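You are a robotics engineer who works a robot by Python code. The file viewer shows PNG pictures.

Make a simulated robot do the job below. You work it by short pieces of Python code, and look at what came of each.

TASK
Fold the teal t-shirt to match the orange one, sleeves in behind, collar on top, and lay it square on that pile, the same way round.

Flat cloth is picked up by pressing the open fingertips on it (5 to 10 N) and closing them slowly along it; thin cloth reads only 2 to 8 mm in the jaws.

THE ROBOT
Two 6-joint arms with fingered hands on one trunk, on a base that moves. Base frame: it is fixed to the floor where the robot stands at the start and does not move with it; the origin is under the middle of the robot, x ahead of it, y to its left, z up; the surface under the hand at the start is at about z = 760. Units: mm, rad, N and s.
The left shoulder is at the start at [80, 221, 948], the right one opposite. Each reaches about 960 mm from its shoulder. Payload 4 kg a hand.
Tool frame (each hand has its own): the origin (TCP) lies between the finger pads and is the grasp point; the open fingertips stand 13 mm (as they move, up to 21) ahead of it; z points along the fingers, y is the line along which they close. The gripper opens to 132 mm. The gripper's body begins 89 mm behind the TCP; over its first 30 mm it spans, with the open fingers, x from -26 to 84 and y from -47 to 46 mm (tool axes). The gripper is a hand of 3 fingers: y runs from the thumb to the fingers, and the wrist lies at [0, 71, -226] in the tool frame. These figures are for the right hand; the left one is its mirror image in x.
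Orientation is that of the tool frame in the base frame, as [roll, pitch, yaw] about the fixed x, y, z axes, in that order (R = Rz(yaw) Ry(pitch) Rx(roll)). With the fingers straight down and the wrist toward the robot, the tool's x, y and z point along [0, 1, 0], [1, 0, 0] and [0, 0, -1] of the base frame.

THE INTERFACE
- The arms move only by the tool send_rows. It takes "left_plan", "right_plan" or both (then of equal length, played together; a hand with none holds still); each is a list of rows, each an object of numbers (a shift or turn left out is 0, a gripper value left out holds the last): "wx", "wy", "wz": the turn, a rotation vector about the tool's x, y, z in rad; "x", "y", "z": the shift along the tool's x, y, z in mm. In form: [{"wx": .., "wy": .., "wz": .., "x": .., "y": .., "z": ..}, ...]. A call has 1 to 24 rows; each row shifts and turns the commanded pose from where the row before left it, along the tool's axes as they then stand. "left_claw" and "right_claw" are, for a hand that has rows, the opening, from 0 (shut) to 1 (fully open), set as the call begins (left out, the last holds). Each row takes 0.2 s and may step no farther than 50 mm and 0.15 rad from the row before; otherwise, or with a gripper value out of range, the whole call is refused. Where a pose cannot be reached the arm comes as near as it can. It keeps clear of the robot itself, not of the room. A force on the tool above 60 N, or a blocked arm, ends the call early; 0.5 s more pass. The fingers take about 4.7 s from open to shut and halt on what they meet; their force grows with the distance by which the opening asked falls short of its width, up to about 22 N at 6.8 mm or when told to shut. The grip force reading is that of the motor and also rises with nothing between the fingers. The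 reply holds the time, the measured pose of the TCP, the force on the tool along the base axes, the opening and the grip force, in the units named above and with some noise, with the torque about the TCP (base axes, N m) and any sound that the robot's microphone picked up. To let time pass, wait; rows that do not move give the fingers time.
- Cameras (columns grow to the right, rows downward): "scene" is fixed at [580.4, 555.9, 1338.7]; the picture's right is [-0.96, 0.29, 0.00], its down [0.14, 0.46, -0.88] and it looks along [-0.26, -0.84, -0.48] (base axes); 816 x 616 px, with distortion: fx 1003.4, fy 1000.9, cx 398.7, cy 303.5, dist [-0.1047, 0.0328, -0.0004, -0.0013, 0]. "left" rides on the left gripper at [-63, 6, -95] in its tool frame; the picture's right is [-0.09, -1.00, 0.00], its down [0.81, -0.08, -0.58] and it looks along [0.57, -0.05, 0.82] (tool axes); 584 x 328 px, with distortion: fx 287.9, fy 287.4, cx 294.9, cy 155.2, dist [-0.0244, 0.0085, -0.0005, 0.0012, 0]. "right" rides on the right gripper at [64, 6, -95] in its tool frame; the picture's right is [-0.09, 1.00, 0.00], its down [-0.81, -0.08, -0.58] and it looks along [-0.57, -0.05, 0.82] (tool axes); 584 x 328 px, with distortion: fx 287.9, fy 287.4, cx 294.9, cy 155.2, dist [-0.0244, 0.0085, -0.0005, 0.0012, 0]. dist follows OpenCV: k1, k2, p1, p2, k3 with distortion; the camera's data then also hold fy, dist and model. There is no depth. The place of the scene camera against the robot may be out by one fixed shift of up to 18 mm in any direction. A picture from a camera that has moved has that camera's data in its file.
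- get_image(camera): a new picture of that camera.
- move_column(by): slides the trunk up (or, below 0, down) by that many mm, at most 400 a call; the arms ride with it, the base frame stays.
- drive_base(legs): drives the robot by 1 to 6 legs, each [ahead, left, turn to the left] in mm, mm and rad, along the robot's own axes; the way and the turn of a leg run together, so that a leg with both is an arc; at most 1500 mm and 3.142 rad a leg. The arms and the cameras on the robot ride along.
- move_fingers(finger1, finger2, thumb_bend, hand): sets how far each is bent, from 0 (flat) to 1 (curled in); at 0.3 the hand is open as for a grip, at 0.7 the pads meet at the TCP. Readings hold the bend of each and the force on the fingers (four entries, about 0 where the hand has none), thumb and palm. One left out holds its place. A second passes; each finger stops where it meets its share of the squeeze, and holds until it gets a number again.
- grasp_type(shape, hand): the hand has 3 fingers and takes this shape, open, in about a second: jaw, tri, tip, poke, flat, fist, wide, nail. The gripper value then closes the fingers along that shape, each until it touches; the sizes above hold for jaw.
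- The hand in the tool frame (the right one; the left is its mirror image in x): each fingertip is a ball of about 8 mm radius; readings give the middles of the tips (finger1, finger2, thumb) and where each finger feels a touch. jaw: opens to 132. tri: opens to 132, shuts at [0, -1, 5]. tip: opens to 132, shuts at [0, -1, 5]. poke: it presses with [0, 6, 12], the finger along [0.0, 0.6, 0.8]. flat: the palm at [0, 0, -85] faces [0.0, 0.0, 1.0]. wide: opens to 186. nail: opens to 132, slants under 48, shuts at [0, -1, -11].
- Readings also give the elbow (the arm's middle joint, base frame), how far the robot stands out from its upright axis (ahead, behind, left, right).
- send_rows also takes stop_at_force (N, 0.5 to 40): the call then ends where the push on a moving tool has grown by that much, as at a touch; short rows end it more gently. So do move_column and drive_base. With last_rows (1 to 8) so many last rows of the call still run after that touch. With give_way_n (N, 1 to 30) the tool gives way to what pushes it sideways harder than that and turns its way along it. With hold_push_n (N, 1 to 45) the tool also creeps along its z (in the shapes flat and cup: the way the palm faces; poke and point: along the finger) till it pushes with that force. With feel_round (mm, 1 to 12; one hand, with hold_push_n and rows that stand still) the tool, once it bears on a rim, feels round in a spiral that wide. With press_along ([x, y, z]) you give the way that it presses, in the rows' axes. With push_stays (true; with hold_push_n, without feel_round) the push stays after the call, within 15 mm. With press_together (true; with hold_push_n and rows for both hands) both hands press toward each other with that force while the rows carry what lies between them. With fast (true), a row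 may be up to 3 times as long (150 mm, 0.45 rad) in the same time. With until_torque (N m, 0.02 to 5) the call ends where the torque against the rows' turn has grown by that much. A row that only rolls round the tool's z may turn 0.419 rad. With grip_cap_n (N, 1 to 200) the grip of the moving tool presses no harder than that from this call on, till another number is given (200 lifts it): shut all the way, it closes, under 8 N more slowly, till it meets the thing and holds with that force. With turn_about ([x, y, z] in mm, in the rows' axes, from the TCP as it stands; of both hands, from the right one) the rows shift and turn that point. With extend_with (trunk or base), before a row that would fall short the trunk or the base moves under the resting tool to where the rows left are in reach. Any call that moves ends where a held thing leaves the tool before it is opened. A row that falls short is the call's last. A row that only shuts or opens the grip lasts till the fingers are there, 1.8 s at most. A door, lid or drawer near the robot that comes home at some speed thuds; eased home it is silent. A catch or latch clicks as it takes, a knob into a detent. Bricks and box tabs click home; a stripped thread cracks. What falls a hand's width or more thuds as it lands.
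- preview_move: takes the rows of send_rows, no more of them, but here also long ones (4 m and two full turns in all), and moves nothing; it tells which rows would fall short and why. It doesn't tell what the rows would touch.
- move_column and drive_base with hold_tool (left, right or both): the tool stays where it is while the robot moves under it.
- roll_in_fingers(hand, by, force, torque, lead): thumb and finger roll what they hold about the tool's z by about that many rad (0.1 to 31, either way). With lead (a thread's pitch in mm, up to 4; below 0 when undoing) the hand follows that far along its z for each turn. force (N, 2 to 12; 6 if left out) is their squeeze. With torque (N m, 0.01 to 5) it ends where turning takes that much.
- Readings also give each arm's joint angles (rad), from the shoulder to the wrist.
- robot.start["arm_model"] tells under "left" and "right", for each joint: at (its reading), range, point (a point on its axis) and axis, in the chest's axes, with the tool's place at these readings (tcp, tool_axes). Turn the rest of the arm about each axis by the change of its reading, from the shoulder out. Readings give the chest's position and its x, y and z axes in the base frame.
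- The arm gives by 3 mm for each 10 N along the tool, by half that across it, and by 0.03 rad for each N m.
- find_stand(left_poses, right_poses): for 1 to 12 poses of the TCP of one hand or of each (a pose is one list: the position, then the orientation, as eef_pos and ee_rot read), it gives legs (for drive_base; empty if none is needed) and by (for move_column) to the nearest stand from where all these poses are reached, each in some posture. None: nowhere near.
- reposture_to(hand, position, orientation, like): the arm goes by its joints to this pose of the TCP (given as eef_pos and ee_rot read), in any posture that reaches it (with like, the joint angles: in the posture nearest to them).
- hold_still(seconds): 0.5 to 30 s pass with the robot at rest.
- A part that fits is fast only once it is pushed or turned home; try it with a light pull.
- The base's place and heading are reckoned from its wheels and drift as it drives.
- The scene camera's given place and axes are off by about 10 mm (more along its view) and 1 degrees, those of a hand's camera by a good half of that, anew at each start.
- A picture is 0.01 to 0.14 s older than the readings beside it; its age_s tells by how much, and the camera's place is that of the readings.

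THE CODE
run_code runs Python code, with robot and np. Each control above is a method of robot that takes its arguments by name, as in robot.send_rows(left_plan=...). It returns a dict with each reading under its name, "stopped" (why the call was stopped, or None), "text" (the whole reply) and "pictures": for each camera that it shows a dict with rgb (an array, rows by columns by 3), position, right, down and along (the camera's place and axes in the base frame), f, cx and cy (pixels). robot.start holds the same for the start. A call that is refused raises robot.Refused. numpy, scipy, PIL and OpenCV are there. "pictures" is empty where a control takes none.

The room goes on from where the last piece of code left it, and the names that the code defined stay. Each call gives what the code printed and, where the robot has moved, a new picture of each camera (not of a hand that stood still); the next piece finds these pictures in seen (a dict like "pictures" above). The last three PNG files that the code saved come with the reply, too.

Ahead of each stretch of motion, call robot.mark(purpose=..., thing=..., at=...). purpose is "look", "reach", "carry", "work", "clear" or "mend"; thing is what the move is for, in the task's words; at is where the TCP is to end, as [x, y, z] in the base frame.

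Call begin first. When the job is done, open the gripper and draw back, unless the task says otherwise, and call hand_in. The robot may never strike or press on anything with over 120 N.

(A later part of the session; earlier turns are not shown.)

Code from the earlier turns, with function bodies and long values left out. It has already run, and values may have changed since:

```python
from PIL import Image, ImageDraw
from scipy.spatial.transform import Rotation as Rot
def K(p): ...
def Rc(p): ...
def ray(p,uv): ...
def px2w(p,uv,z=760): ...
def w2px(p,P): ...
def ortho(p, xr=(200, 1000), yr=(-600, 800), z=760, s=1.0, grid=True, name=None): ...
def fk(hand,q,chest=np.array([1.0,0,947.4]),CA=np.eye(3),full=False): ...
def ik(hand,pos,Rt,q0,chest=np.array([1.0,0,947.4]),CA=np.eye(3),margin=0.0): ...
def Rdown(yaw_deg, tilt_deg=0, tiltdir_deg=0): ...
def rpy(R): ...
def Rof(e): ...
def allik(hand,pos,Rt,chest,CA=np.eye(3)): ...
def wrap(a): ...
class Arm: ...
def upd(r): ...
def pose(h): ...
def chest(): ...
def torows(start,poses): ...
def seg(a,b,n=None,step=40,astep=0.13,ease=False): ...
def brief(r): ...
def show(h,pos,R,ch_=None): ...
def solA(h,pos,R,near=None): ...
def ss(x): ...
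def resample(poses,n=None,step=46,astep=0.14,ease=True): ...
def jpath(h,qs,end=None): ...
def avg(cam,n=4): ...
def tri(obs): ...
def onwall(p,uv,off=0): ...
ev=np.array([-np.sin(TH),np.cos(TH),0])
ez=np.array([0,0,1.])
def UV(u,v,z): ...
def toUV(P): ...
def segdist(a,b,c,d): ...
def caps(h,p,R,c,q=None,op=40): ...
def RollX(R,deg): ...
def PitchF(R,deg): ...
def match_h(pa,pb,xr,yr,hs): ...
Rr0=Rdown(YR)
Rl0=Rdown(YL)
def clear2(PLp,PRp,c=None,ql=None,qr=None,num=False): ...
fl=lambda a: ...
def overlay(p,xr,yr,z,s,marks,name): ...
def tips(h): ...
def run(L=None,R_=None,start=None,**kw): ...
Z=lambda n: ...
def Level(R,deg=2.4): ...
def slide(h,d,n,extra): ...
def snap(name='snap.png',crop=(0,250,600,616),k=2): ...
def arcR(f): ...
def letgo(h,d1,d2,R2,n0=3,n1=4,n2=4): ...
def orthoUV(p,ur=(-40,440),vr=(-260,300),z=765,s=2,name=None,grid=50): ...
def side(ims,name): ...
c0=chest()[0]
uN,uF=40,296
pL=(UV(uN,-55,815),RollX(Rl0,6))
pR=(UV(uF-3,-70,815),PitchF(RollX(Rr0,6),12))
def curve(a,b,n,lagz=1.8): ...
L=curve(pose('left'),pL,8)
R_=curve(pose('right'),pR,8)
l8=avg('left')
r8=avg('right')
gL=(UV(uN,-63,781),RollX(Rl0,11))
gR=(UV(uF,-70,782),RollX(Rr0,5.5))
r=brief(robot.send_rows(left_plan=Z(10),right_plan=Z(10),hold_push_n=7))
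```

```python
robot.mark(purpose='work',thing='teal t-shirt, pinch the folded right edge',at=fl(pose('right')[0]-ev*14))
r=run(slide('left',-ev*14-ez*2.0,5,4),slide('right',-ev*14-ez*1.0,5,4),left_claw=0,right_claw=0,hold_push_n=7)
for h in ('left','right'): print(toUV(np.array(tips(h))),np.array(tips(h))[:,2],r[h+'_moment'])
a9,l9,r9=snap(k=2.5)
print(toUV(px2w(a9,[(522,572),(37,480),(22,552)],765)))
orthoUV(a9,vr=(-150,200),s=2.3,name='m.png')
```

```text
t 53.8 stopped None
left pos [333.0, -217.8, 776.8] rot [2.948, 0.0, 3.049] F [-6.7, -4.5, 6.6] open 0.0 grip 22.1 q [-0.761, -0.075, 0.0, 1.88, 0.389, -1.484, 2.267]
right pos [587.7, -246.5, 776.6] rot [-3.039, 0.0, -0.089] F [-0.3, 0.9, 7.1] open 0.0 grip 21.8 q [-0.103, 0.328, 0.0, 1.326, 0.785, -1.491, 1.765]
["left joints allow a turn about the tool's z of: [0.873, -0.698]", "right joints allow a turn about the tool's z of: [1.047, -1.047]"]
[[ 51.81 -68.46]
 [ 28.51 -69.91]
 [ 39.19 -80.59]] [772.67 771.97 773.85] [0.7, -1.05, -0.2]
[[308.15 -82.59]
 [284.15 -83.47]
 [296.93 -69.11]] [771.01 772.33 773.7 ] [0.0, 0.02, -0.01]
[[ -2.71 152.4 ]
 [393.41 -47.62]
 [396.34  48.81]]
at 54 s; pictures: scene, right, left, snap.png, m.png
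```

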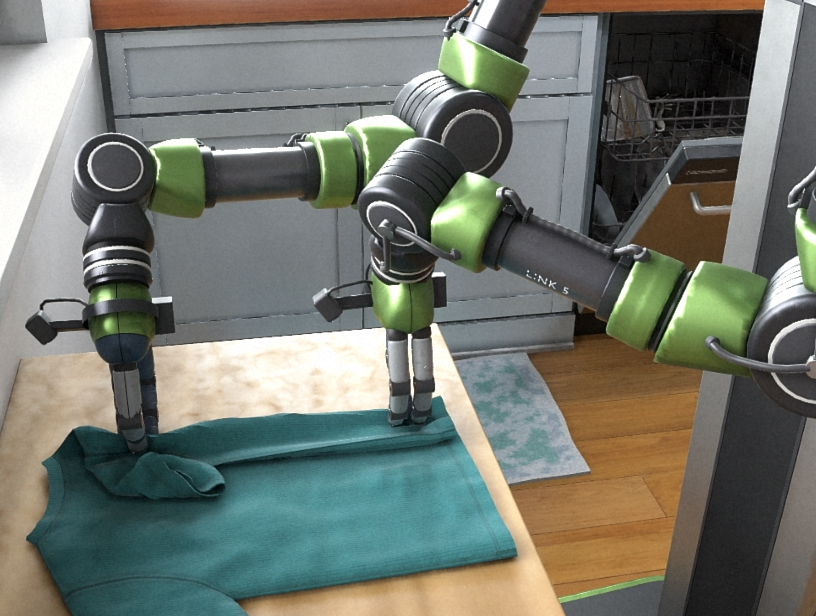

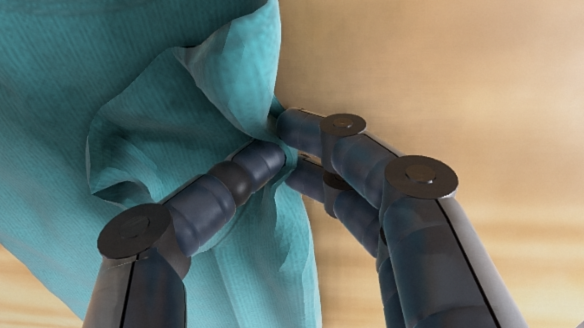

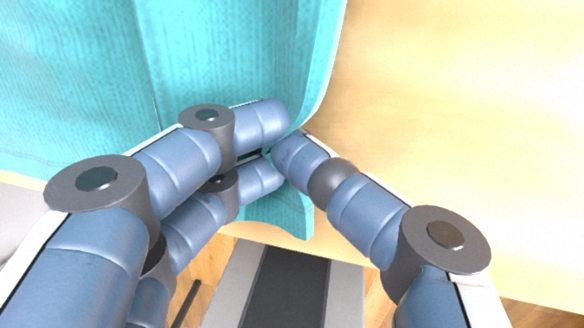

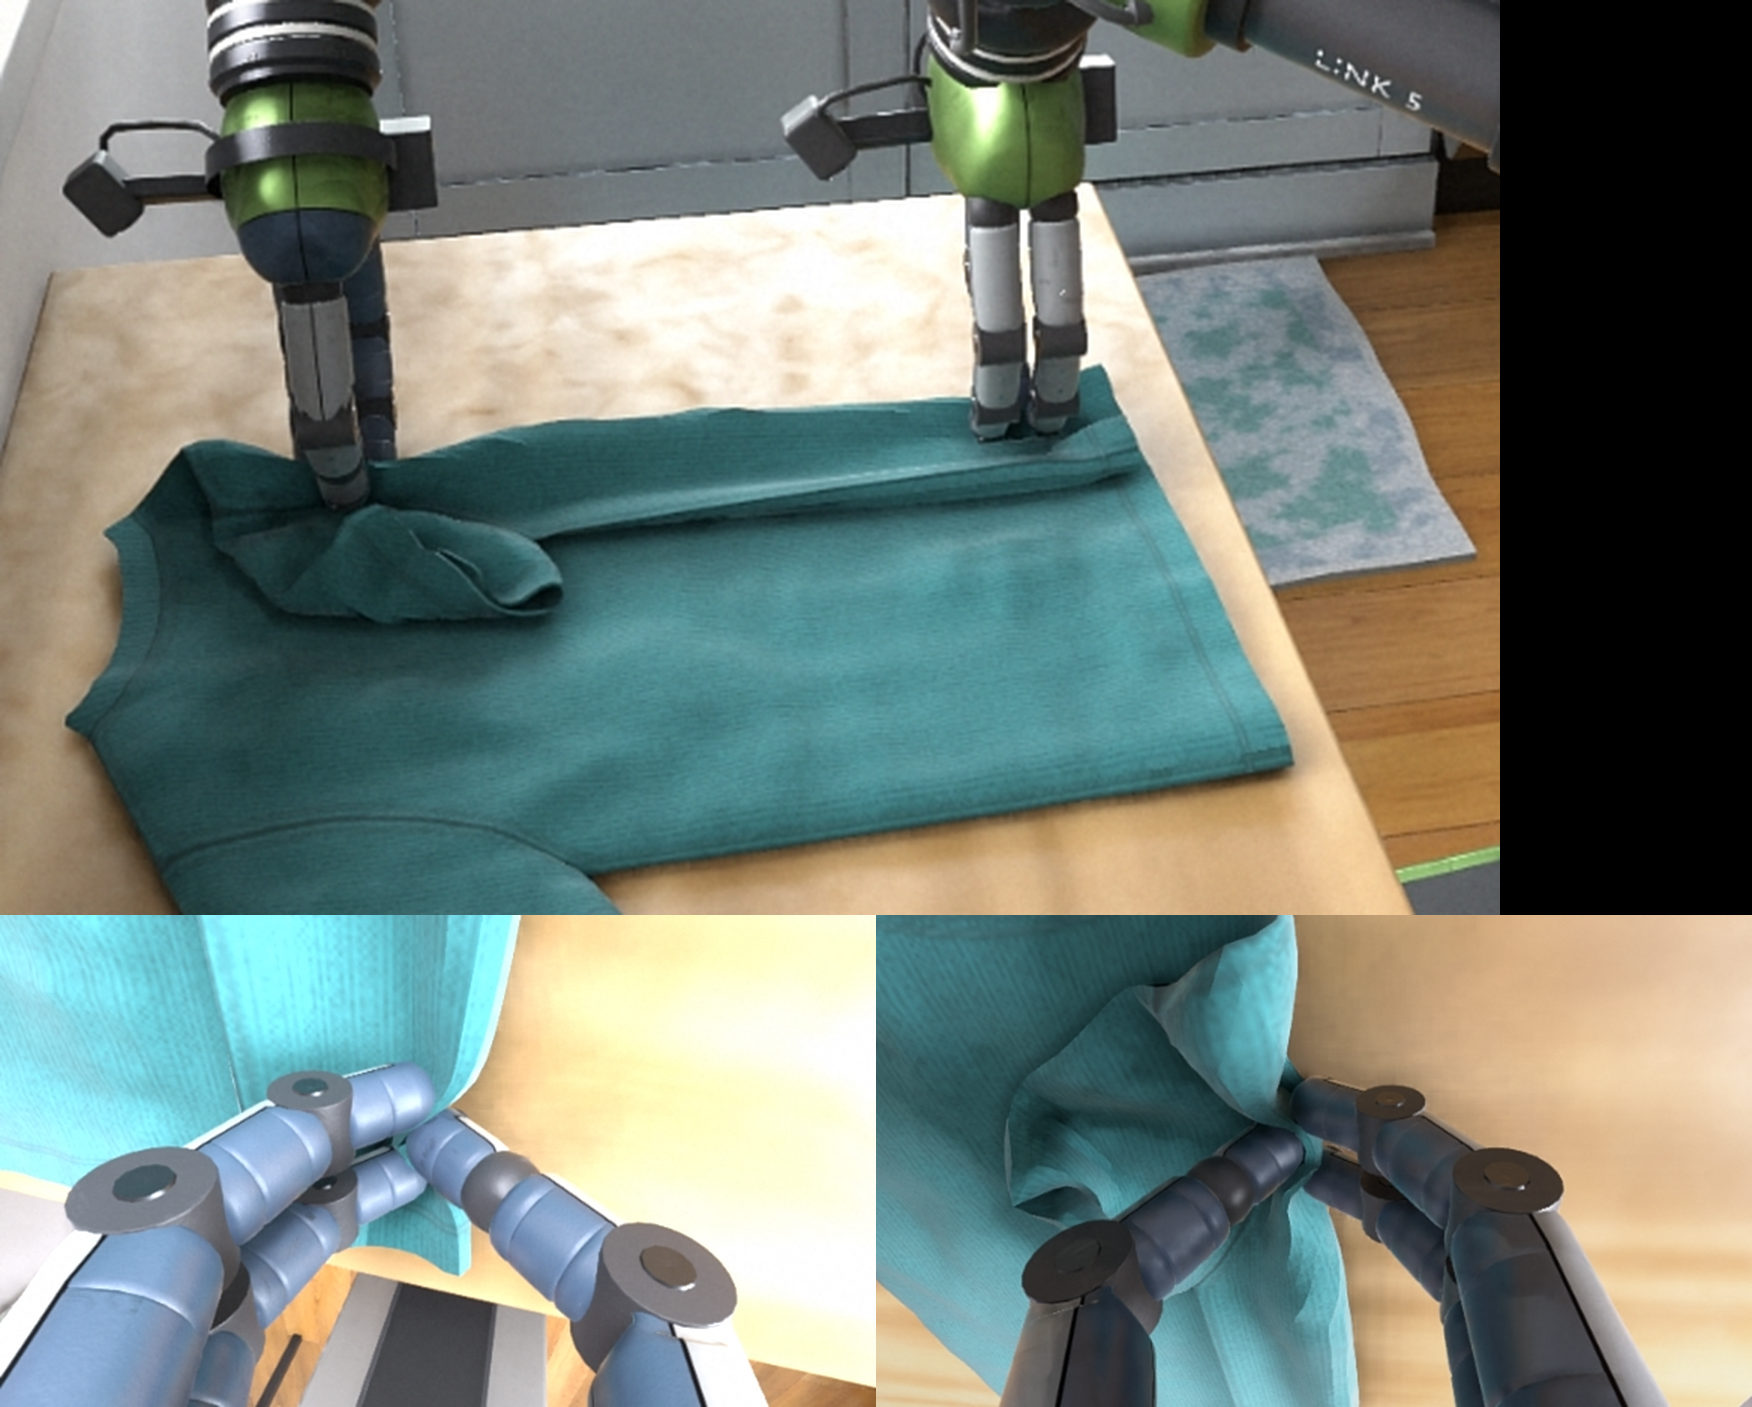

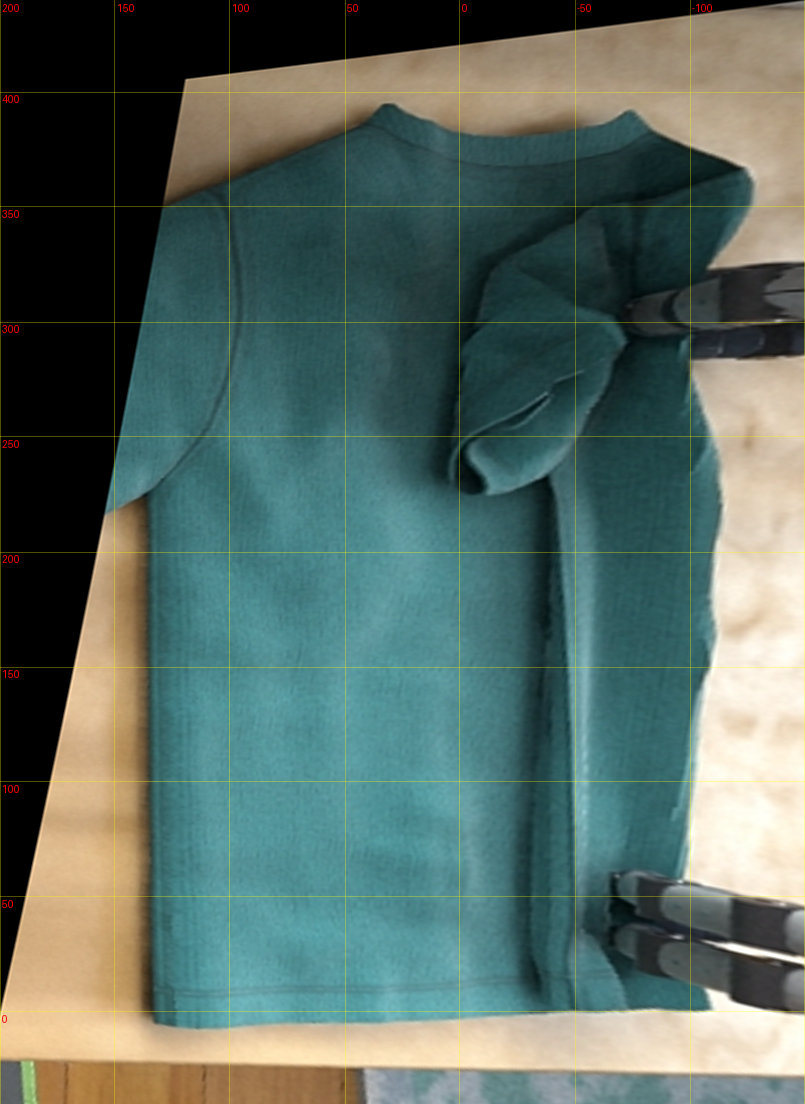

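```python
pL0,RL0=pose('left'); pR0,RR0=pose('right')
uL,vL=toUV(pL0)[0]; uR,vR=toUV(pR0)[0]; print(uL,vL,uR,vR)
def lift(f):
    e=0.4*f+0.6*ss(f)
    L=(UV(uL,vL+(-40-vL)*e**1.7,777+(852-777)*e),RollX(Rl0,11-23*e))
    R_=(UV(uR,vR+(-28-vR)*e**1.7,777+(882-777)*e),PitchF(RollX(Rr0,5.5-17.5*e),12*min(1,e*2.2)))
    return L,R_
A=[lift(f) for f in np.arange(1,11)/10]
for x in A[::2]+A[-1:]: print(clear2(*x))
robot.mark(purpose='work',thing='teal t-shirt, turn the body over its left side (sleeves in behind)',at=fl(UV(uR,210,795)))
r=run([x[0] for x in A],[x[1] for x in A])
a10,l10,r10=snap(k=2.5)
```

```text
40.09666505410988 -76.4806998630277 296.34957643327385 -81.97846392693143
gap 26 ball/elb mL 0.53 mR 0.52 wall 256 20
gap 23 ball/elb mL 0.52 mR 0.53 wall 255 11
gap 25 ball/elb mL 0.51 mR 0.55 wall 254 21
gap 27 ball/elb mL 0.47 mR 0.49 wall 254 21
gap 28 ball/elb mL 0.43 mR 0.44 wall 255 21
gap 29 ball/elb mL 0.42 mR 0.43 wall 255 22
t 56.4 stopped None
left pos [337.0, -180.8, 850.4] rot [-2.93, -0.002, 3.05] F [-7.0, -5.6, -0.3] open 0.0 grip 22.1 q [-0.408, -0.216, 0.0, 2.147, 0.848, -1.557, 2.046]
right pos [592.0, -192.7, 879.4] rot [2.926, -0.208, -0.089] F [-2.0, 1.0, 0.1] open 0.0 grip 21.9 q [-0.377, 0.356, 0.0, 1.628, 0.337, -1.578, 2.059]
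["left joints allow a turn about the tool's z of: [0.698, -0.873]", "right joints allow a turn about the tool's z of: [0.873, -0.698]"]
at 57 s; pictures: scene, right, left, snap.png
```

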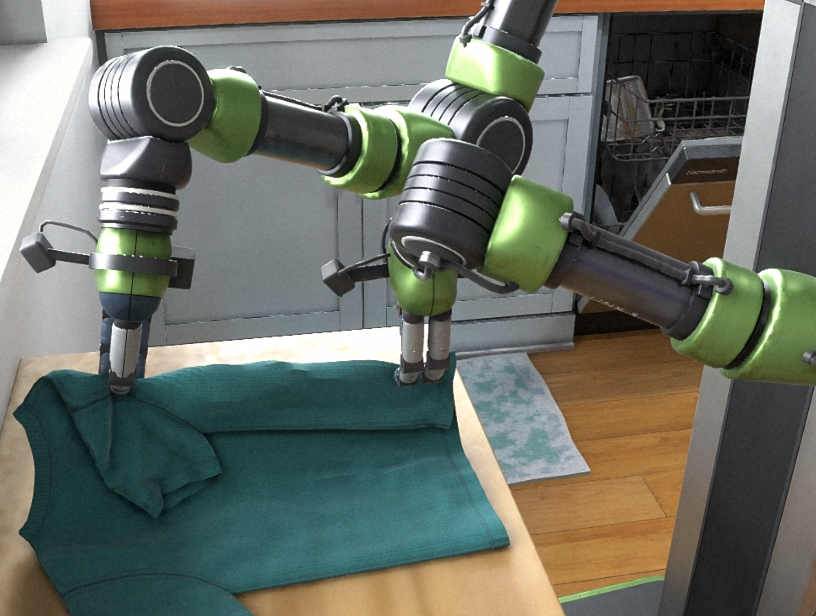

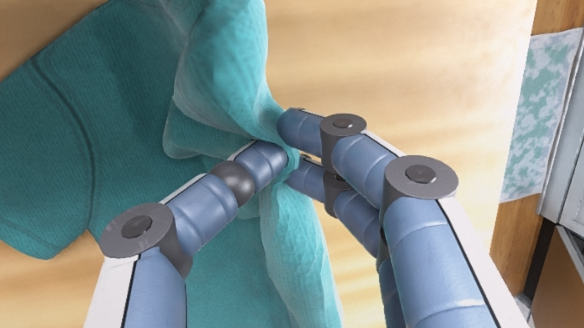

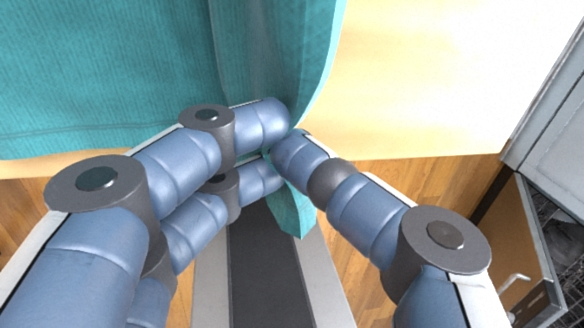

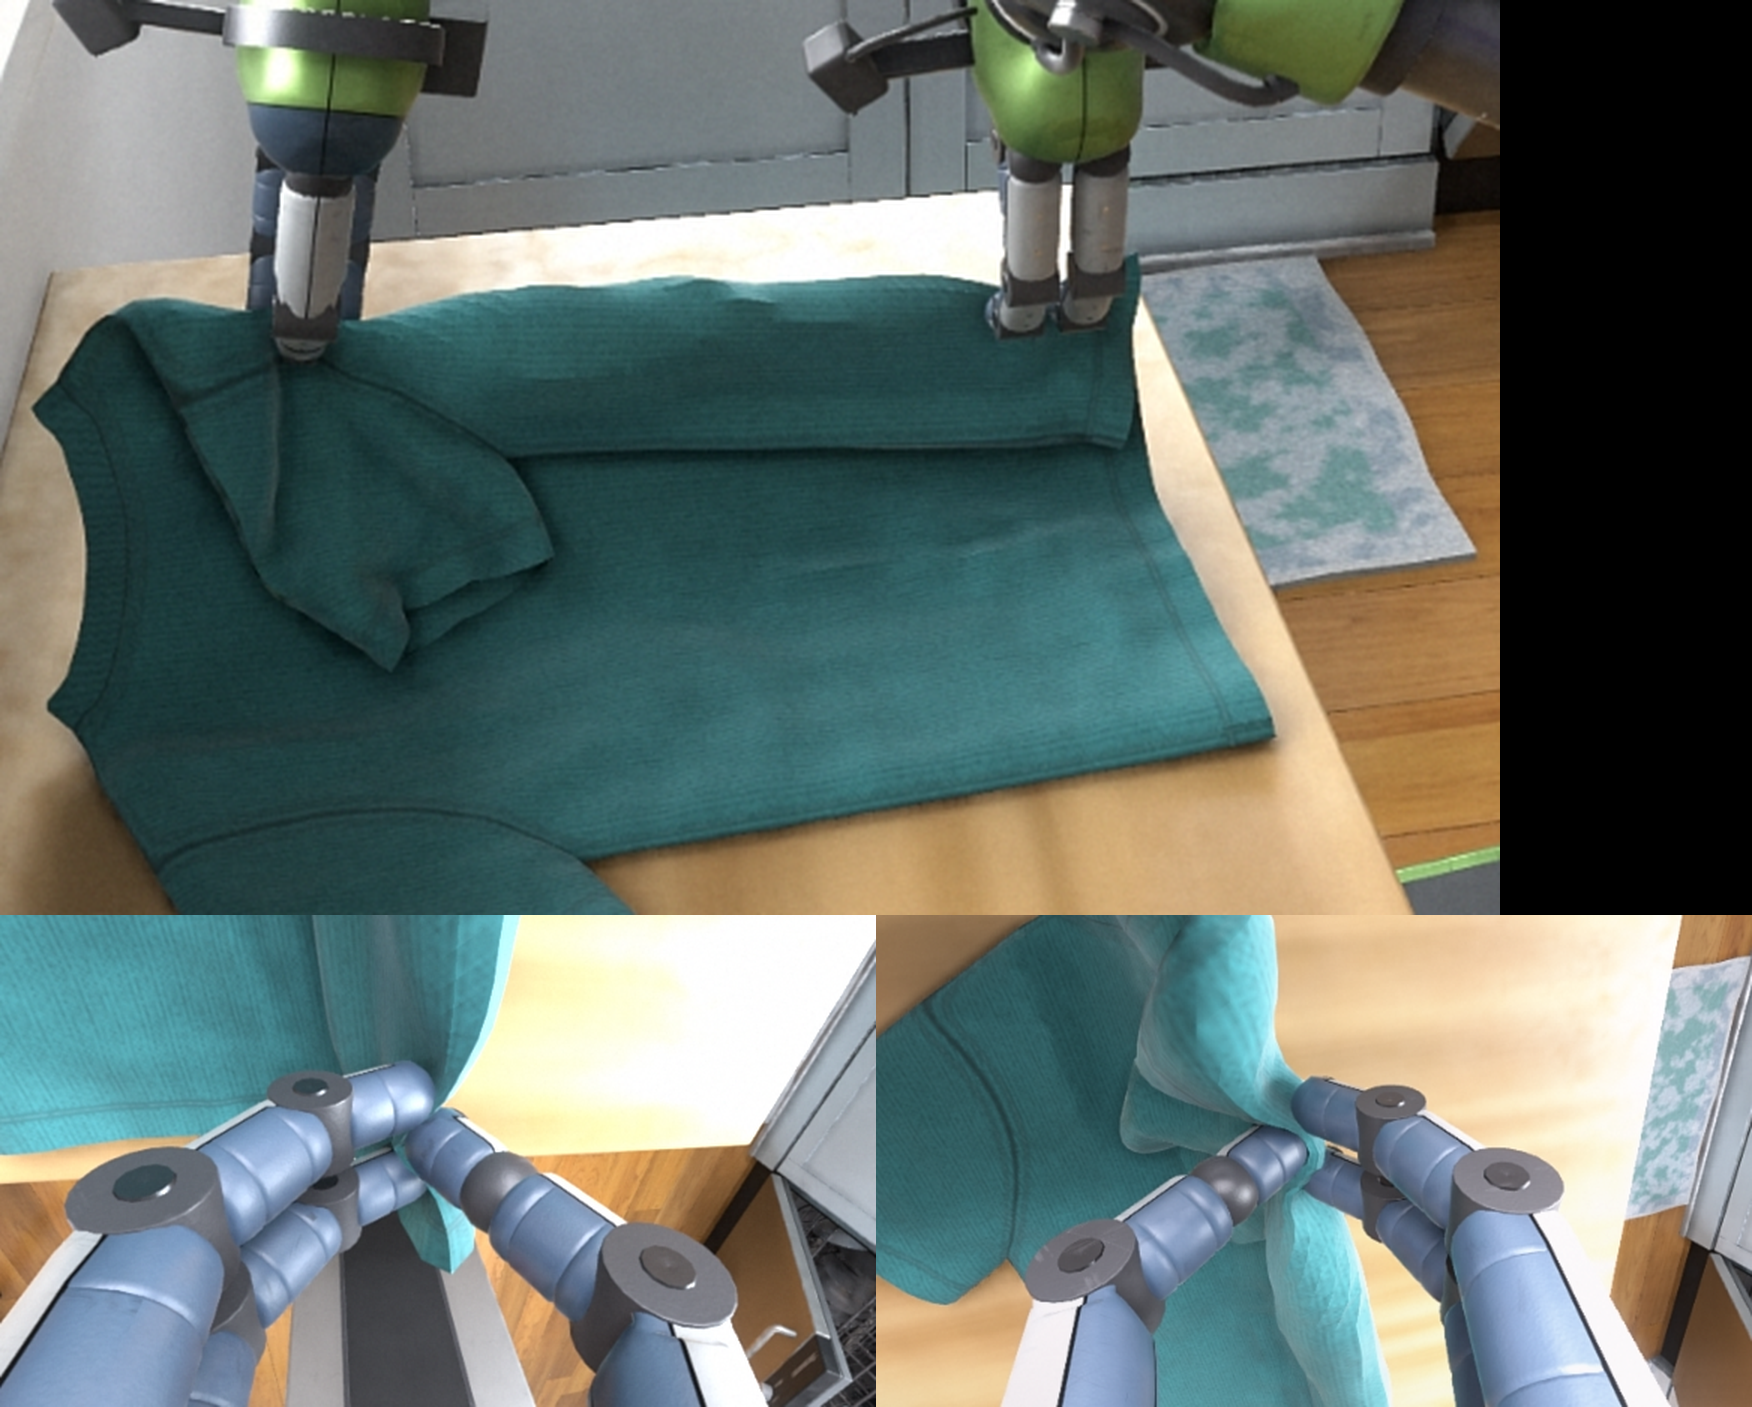

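```python
print(toUV(px2w(a10,[(510,544),(234,594)],764)))
r=brief(robot.drive_base(legs=[[17.3,184,0]]))
print(r['robot x, y, heading'],r['chest position'],toUV(pose('left')[0]),toUV(pose('right')[0]))
a11,l11,r11=snap(k=2.5)
```

```text
[[ -3.41 117.61]
 [225.74 128.85]]
t 62.0 stopped None
left pos [353.2, 7.3, 850.7] rot [-2.929, -0.003, 3.052] F [-7.1, -5.3, 0.0] open 0.0 grip 22.6 q [-0.407, -0.216, 0.0, 2.147, 0.85, -1.559, 2.046]
right pos [608.3, -4.2, 879.3] rot [2.922, -0.206, -0.087] F [-1.3, 0.8, 0.1] open 0.0 grip 21.9 q [-0.379, 0.358, 0.0, 1.627, 0.335, -1.578, 2.059]
[13.7, 17.2, 0.004] [18.6, 17.1, 1346.4] [[ 39.81 149.52]] [[294.9  161.19]]
at 62 s; pictures: scene, right, left, snap.png
```

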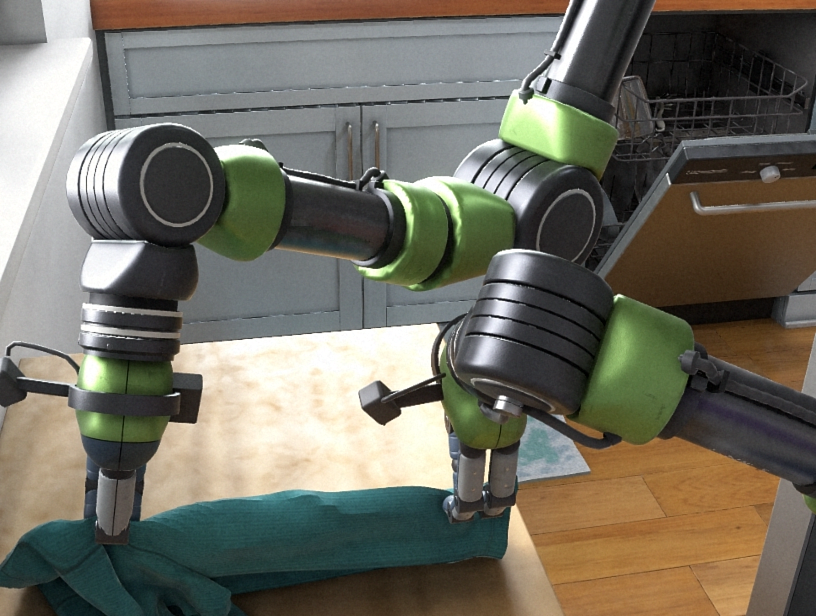

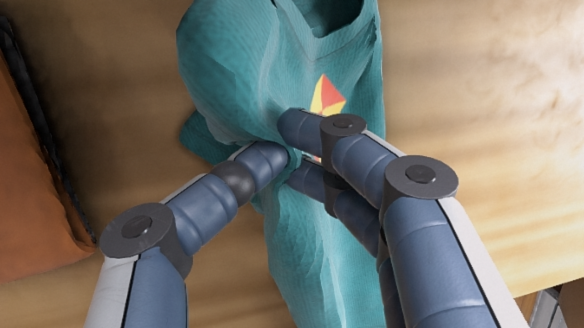

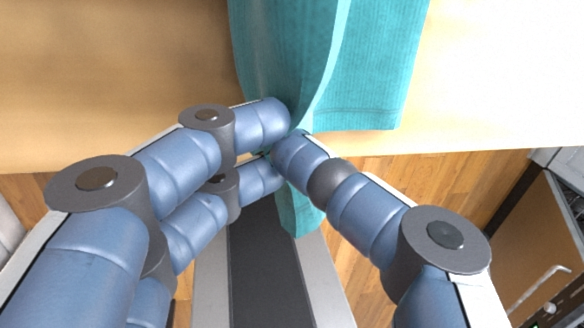

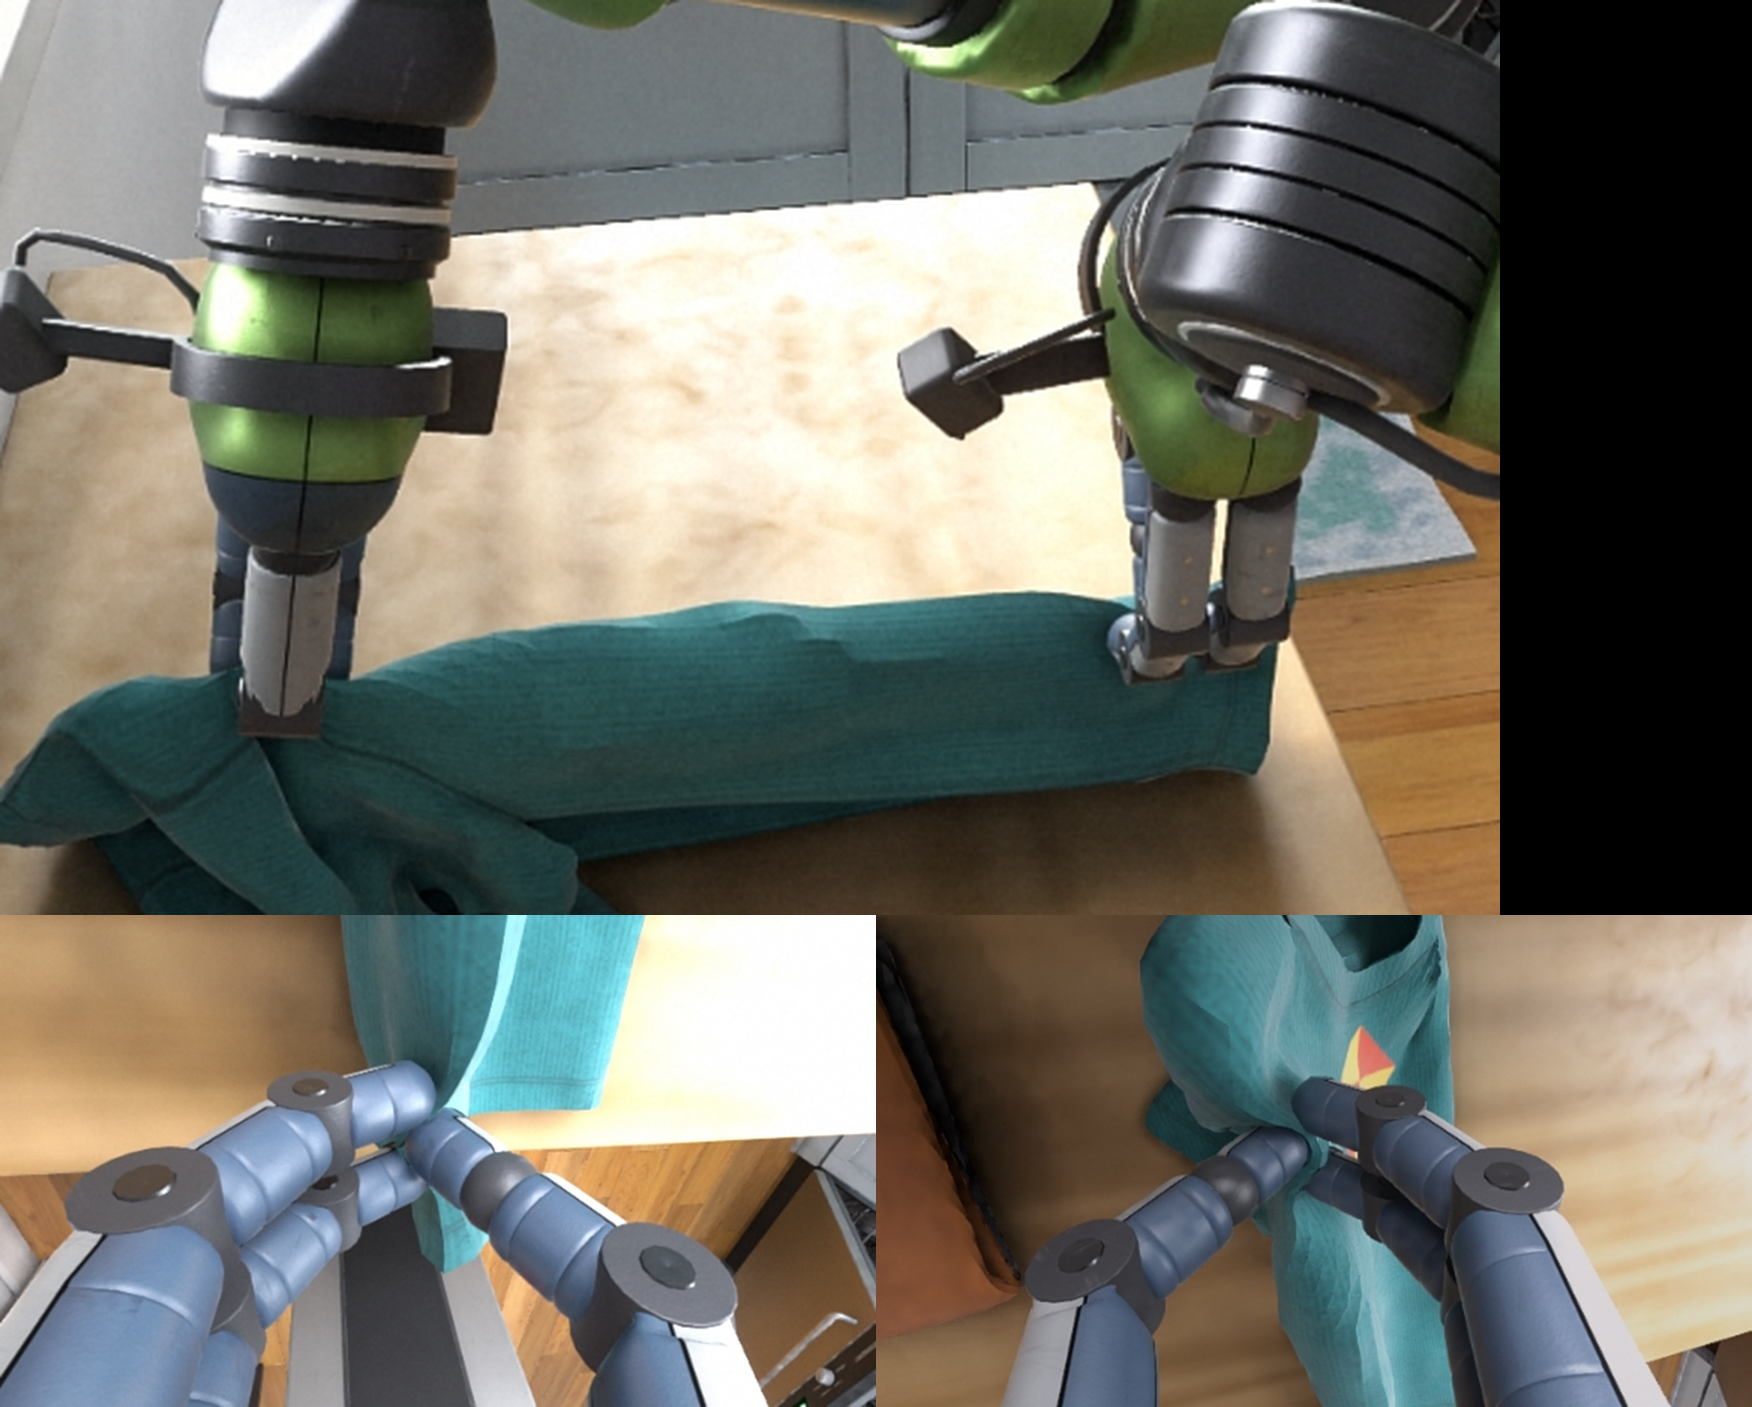

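```python
side([orthoUV(l11,ur=(-60,110),vr=(0,240),z=770,s=3,grid=20),orthoUV(r11,ur=(80,400),vr=(0,320),z=770,s=3,grid=20)],'m.png')
print('fold hem',toUV(px2w(l11,[(397,129),(429,2)],772)))
print('fold top',toUV(px2w(r11,[(378,2),(384,80),(384,140)],772)),'L sleeve tip',toUV(px2w(r11,[(180,138),(193,110)],765)))
print('L edge scene',toUV(px2w(a11,[(232,593),(360,573)],764)))
```

```text
fold hem [[-0.6  47.03]
 [86.73 54.75]]
fold top [[348.23  70.89]
 [293.02  67.11]
 [242.73  67.7 ]] L sleeve tip [[274.74 229.24]
 [293.93 214.38]]
L edge scene [[227.21 127.45]
 [124.72 125.34]]
at 62 s; pictures: m.png
```

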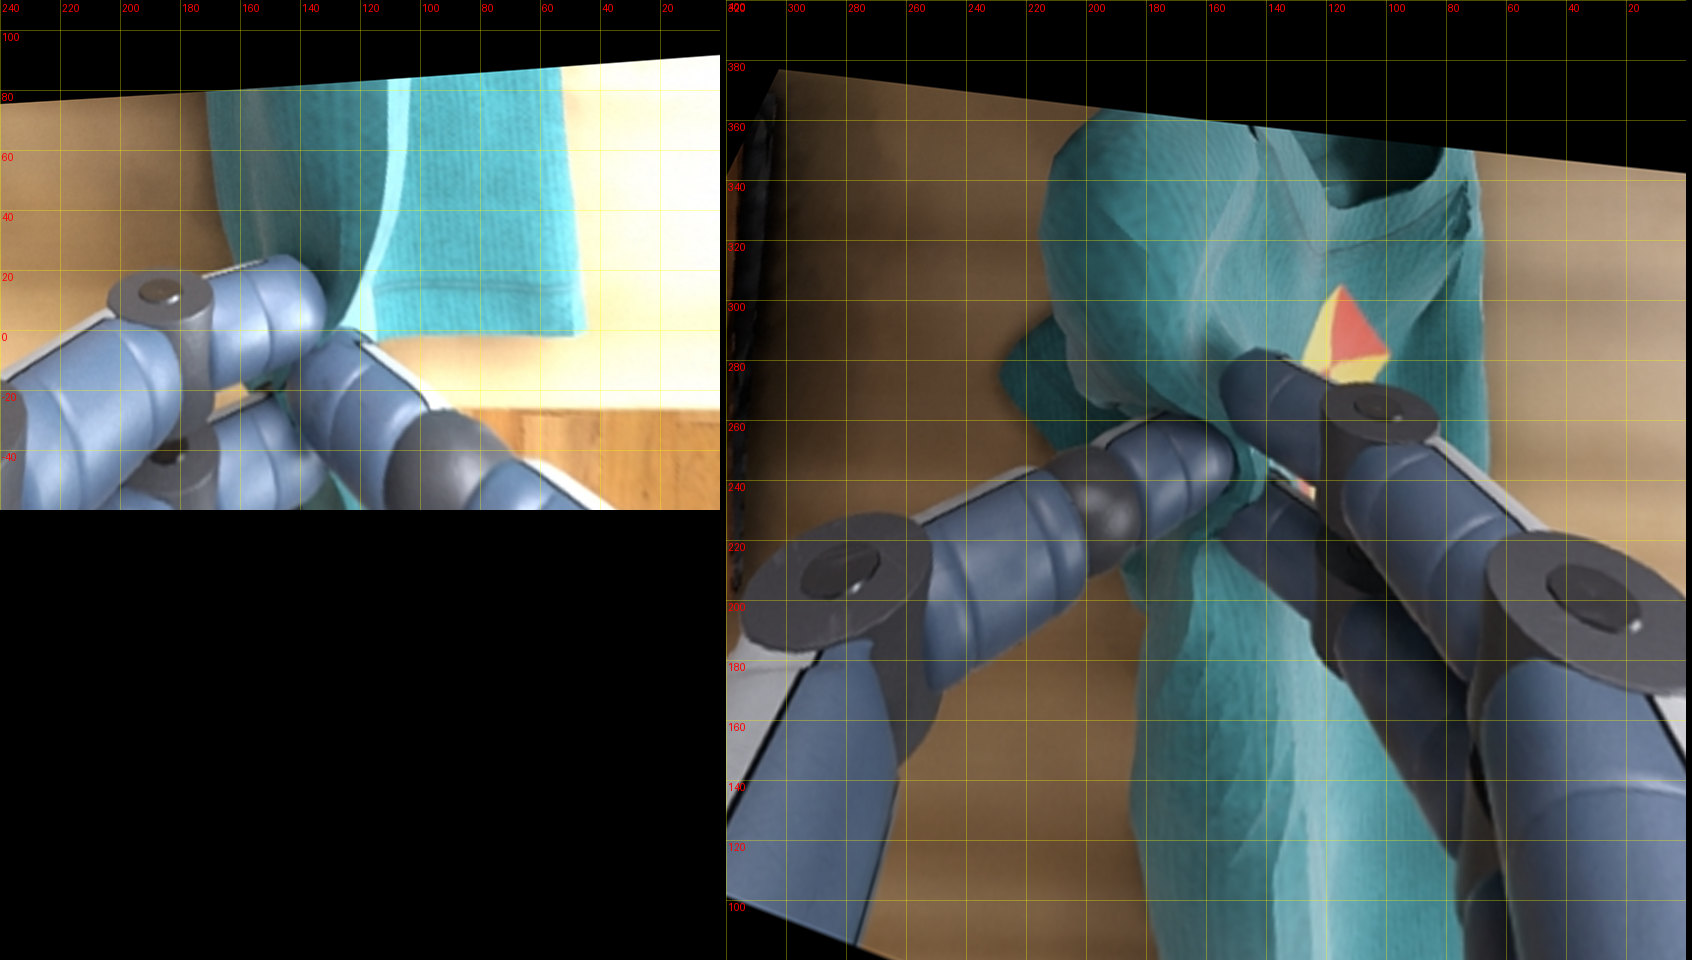

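```python
a11=avg('scene',6); r11=avg('right',6)
def gam(a,g=0.55): return (255*(a/255.)**g).astype(np.uint8)
Image.fromarray(gam(a11['rgb'][490:616,0:300])).resize((1500,630),Image.LANCZOS).save('z1.png')
Image.fromarray(gam(r11['rgb'][0:328,130:430],0.7)).resize((1050,1148),Image.LANCZOS).save('z2.png')
for z in (767,780,795,810): print(z,toUV(px2w(a11,[(172,608),(230,595),(212,579)],z)).round().tolist())
print(tips('right'),toUV(np.array(tips('right'))),toUV(np.array(tips('left'))))
print(w2px(a11,tips('right')),w2px(a11,tips('left')))
```

```text
767 [[274.0, 138.0], [229.0, 132.0], [242.0, 112.0]]
780 [[272.0, 151.0], [229.0, 146.0], [241.0, 126.0]]
795 [[271.0, 166.0], [228.0, 161.0], [241.0, 142.0]]
810 [[269.0, 181.0], [228.0, 176.0], [240.0, 157.0]]
[array([620.64,  -7.65, 876.72]), array([597.4 ,  -6.61, 872.08]), array([610.55,   6.41, 873.98])] [[307.51 158.87]
 [284.27 157.81]
 [296.18 171.96]] [[ 51.49 155.04]
 [ 28.19 153.62]
 [ 38.91 144.58]]
[[104.63 522.78]
 [139.54 522.72]
 [121.27 536.28]] [[460.97 506.94]
 [490.23 502.72]
 [473.68 491.07]]
at 62 s; pictures: z1.png, z2.png
```

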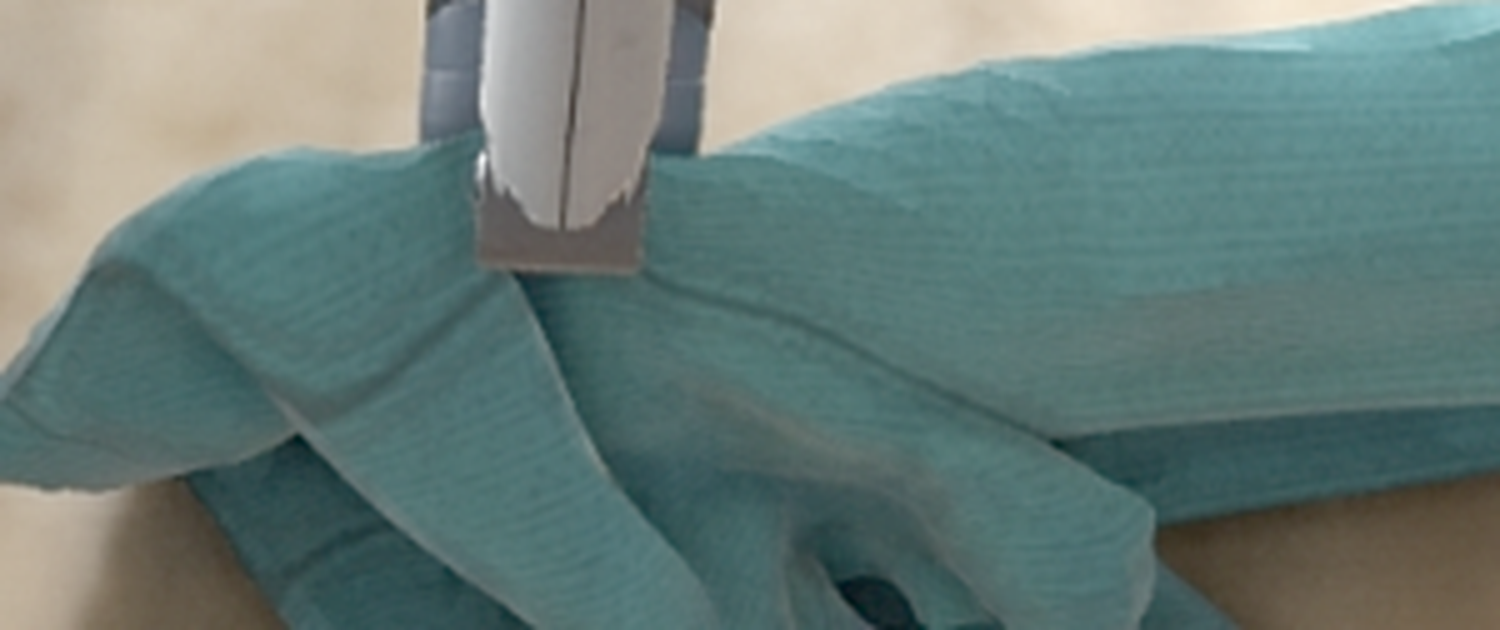

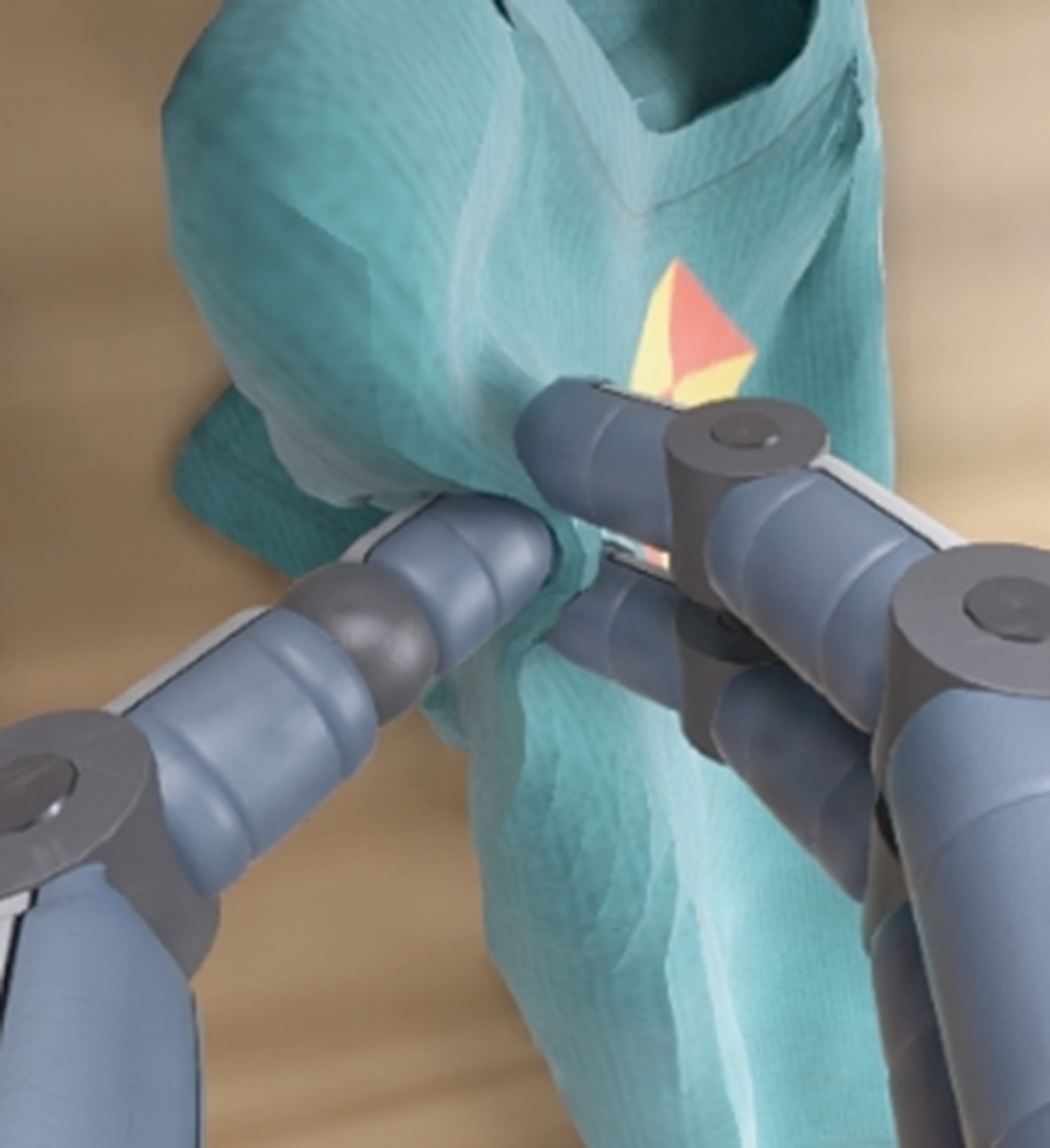

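```python
pL1,RL1=pose('left'); pR1,RR1=pose('right')
(uL,vL),(uR,vR)=toUV(pL1)[0],toUV(pR1)[0]
def lower(f):
    e=0.4*f+0.6*ss(f)
    def arc(v0,z0,v1,z1,vc,zc=770):
        a0=np.arctan2(z0-zc,v0-vc); a1=np.arctan2(z1-zc,v1-vc); r0=np.hypot(z0-zc,v0-vc); r1=np.hypot(z1-zc,v1-vc)
        a=a0+(a1-a0)*e; r_=r0+(r1-r0)*e
        return vc+r_*np.cos(a),zc+r_*np.sin(a)
    L=(UV(uL+2*e,*arc(vL,pL1[2],184,792,56)),RollX(Rl0,-12-22*e))
    R_=(UV(uR,*arc(vR,pR1[2],215,799,76)),PitchF(RollX(Rr0,-12-20*e),12-5*e))
    return L,R_
A=[lower(f) for f in np.arange(1,13)/12]
for x in A[::3]+A[-1:]: print(toUV(x[1][0]),x[1][0][2].round(),clear2(*x))
p,R=A[-1][1]; print('thumb knuckle',p+R@[0,-45,-45],'ball',p+R@[0,0,-130])
r=run([x[0] for x in A],[x[1] for x in A])
a12,l12,r12=snap(k=2.5)
side([orthoUV(l12,ur=(-60,110),vr=(0,260),z=772,s=3,grid=20),orthoUV(r12,ur=(80,400),vr=(0,320),z=775,s=3,grid=20)],'m.png')
```

```text
[[294.9  164.72]] 877.0 gap 30 ball/elb mL 0.43 mR 0.44 wall 258 25
[[294.9  182.24]] 861.0 gap 36 ball/elb mL 0.46 mR 0.46 wall 257 23
[[294.9  200.66]] 835.0 gap 47 ball/elb mL 0.44 mR 0.51 wall 258 19
[[294.9  211.95]] 810.0 gap 61 ball/elb mL 0.41 mR 0.57 wall 260 19
[[294.9 215. ]] 799.0 gap 68 ball/elb mL 0.39 mR 0.60 wall 261 24
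thumb knuckle [617.06 111.3  813.21] ball [606.04 119.21 908.42]
t 65.5 stopped None
left pos [358.5, 40.5, 792.2] rot [-2.55, 0.003, 3.053] F [-7.6, -4.9, -0.7] open 0.0 grip 21.6 q [-0.049, -0.274, 0.0, 1.855, 1.288, -1.614, 1.566]
right pos [613.0, 48.4, 799.4] rot [2.585, -0.125, -0.087] F [-1.0, -0.3, 0.2] open 0.0 grip 22.0 q [-0.567, 0.59, 0.0, 1.009, 0.038, -1.412, 2.217]
["left joints allow a turn about the tool's z of: [0.698, -1.222]", "right joints allow a turn about the tool's z of: [0.698, -0.873]"]
at 66 s; pictures: scene, right, left, snap.png, m.png
```

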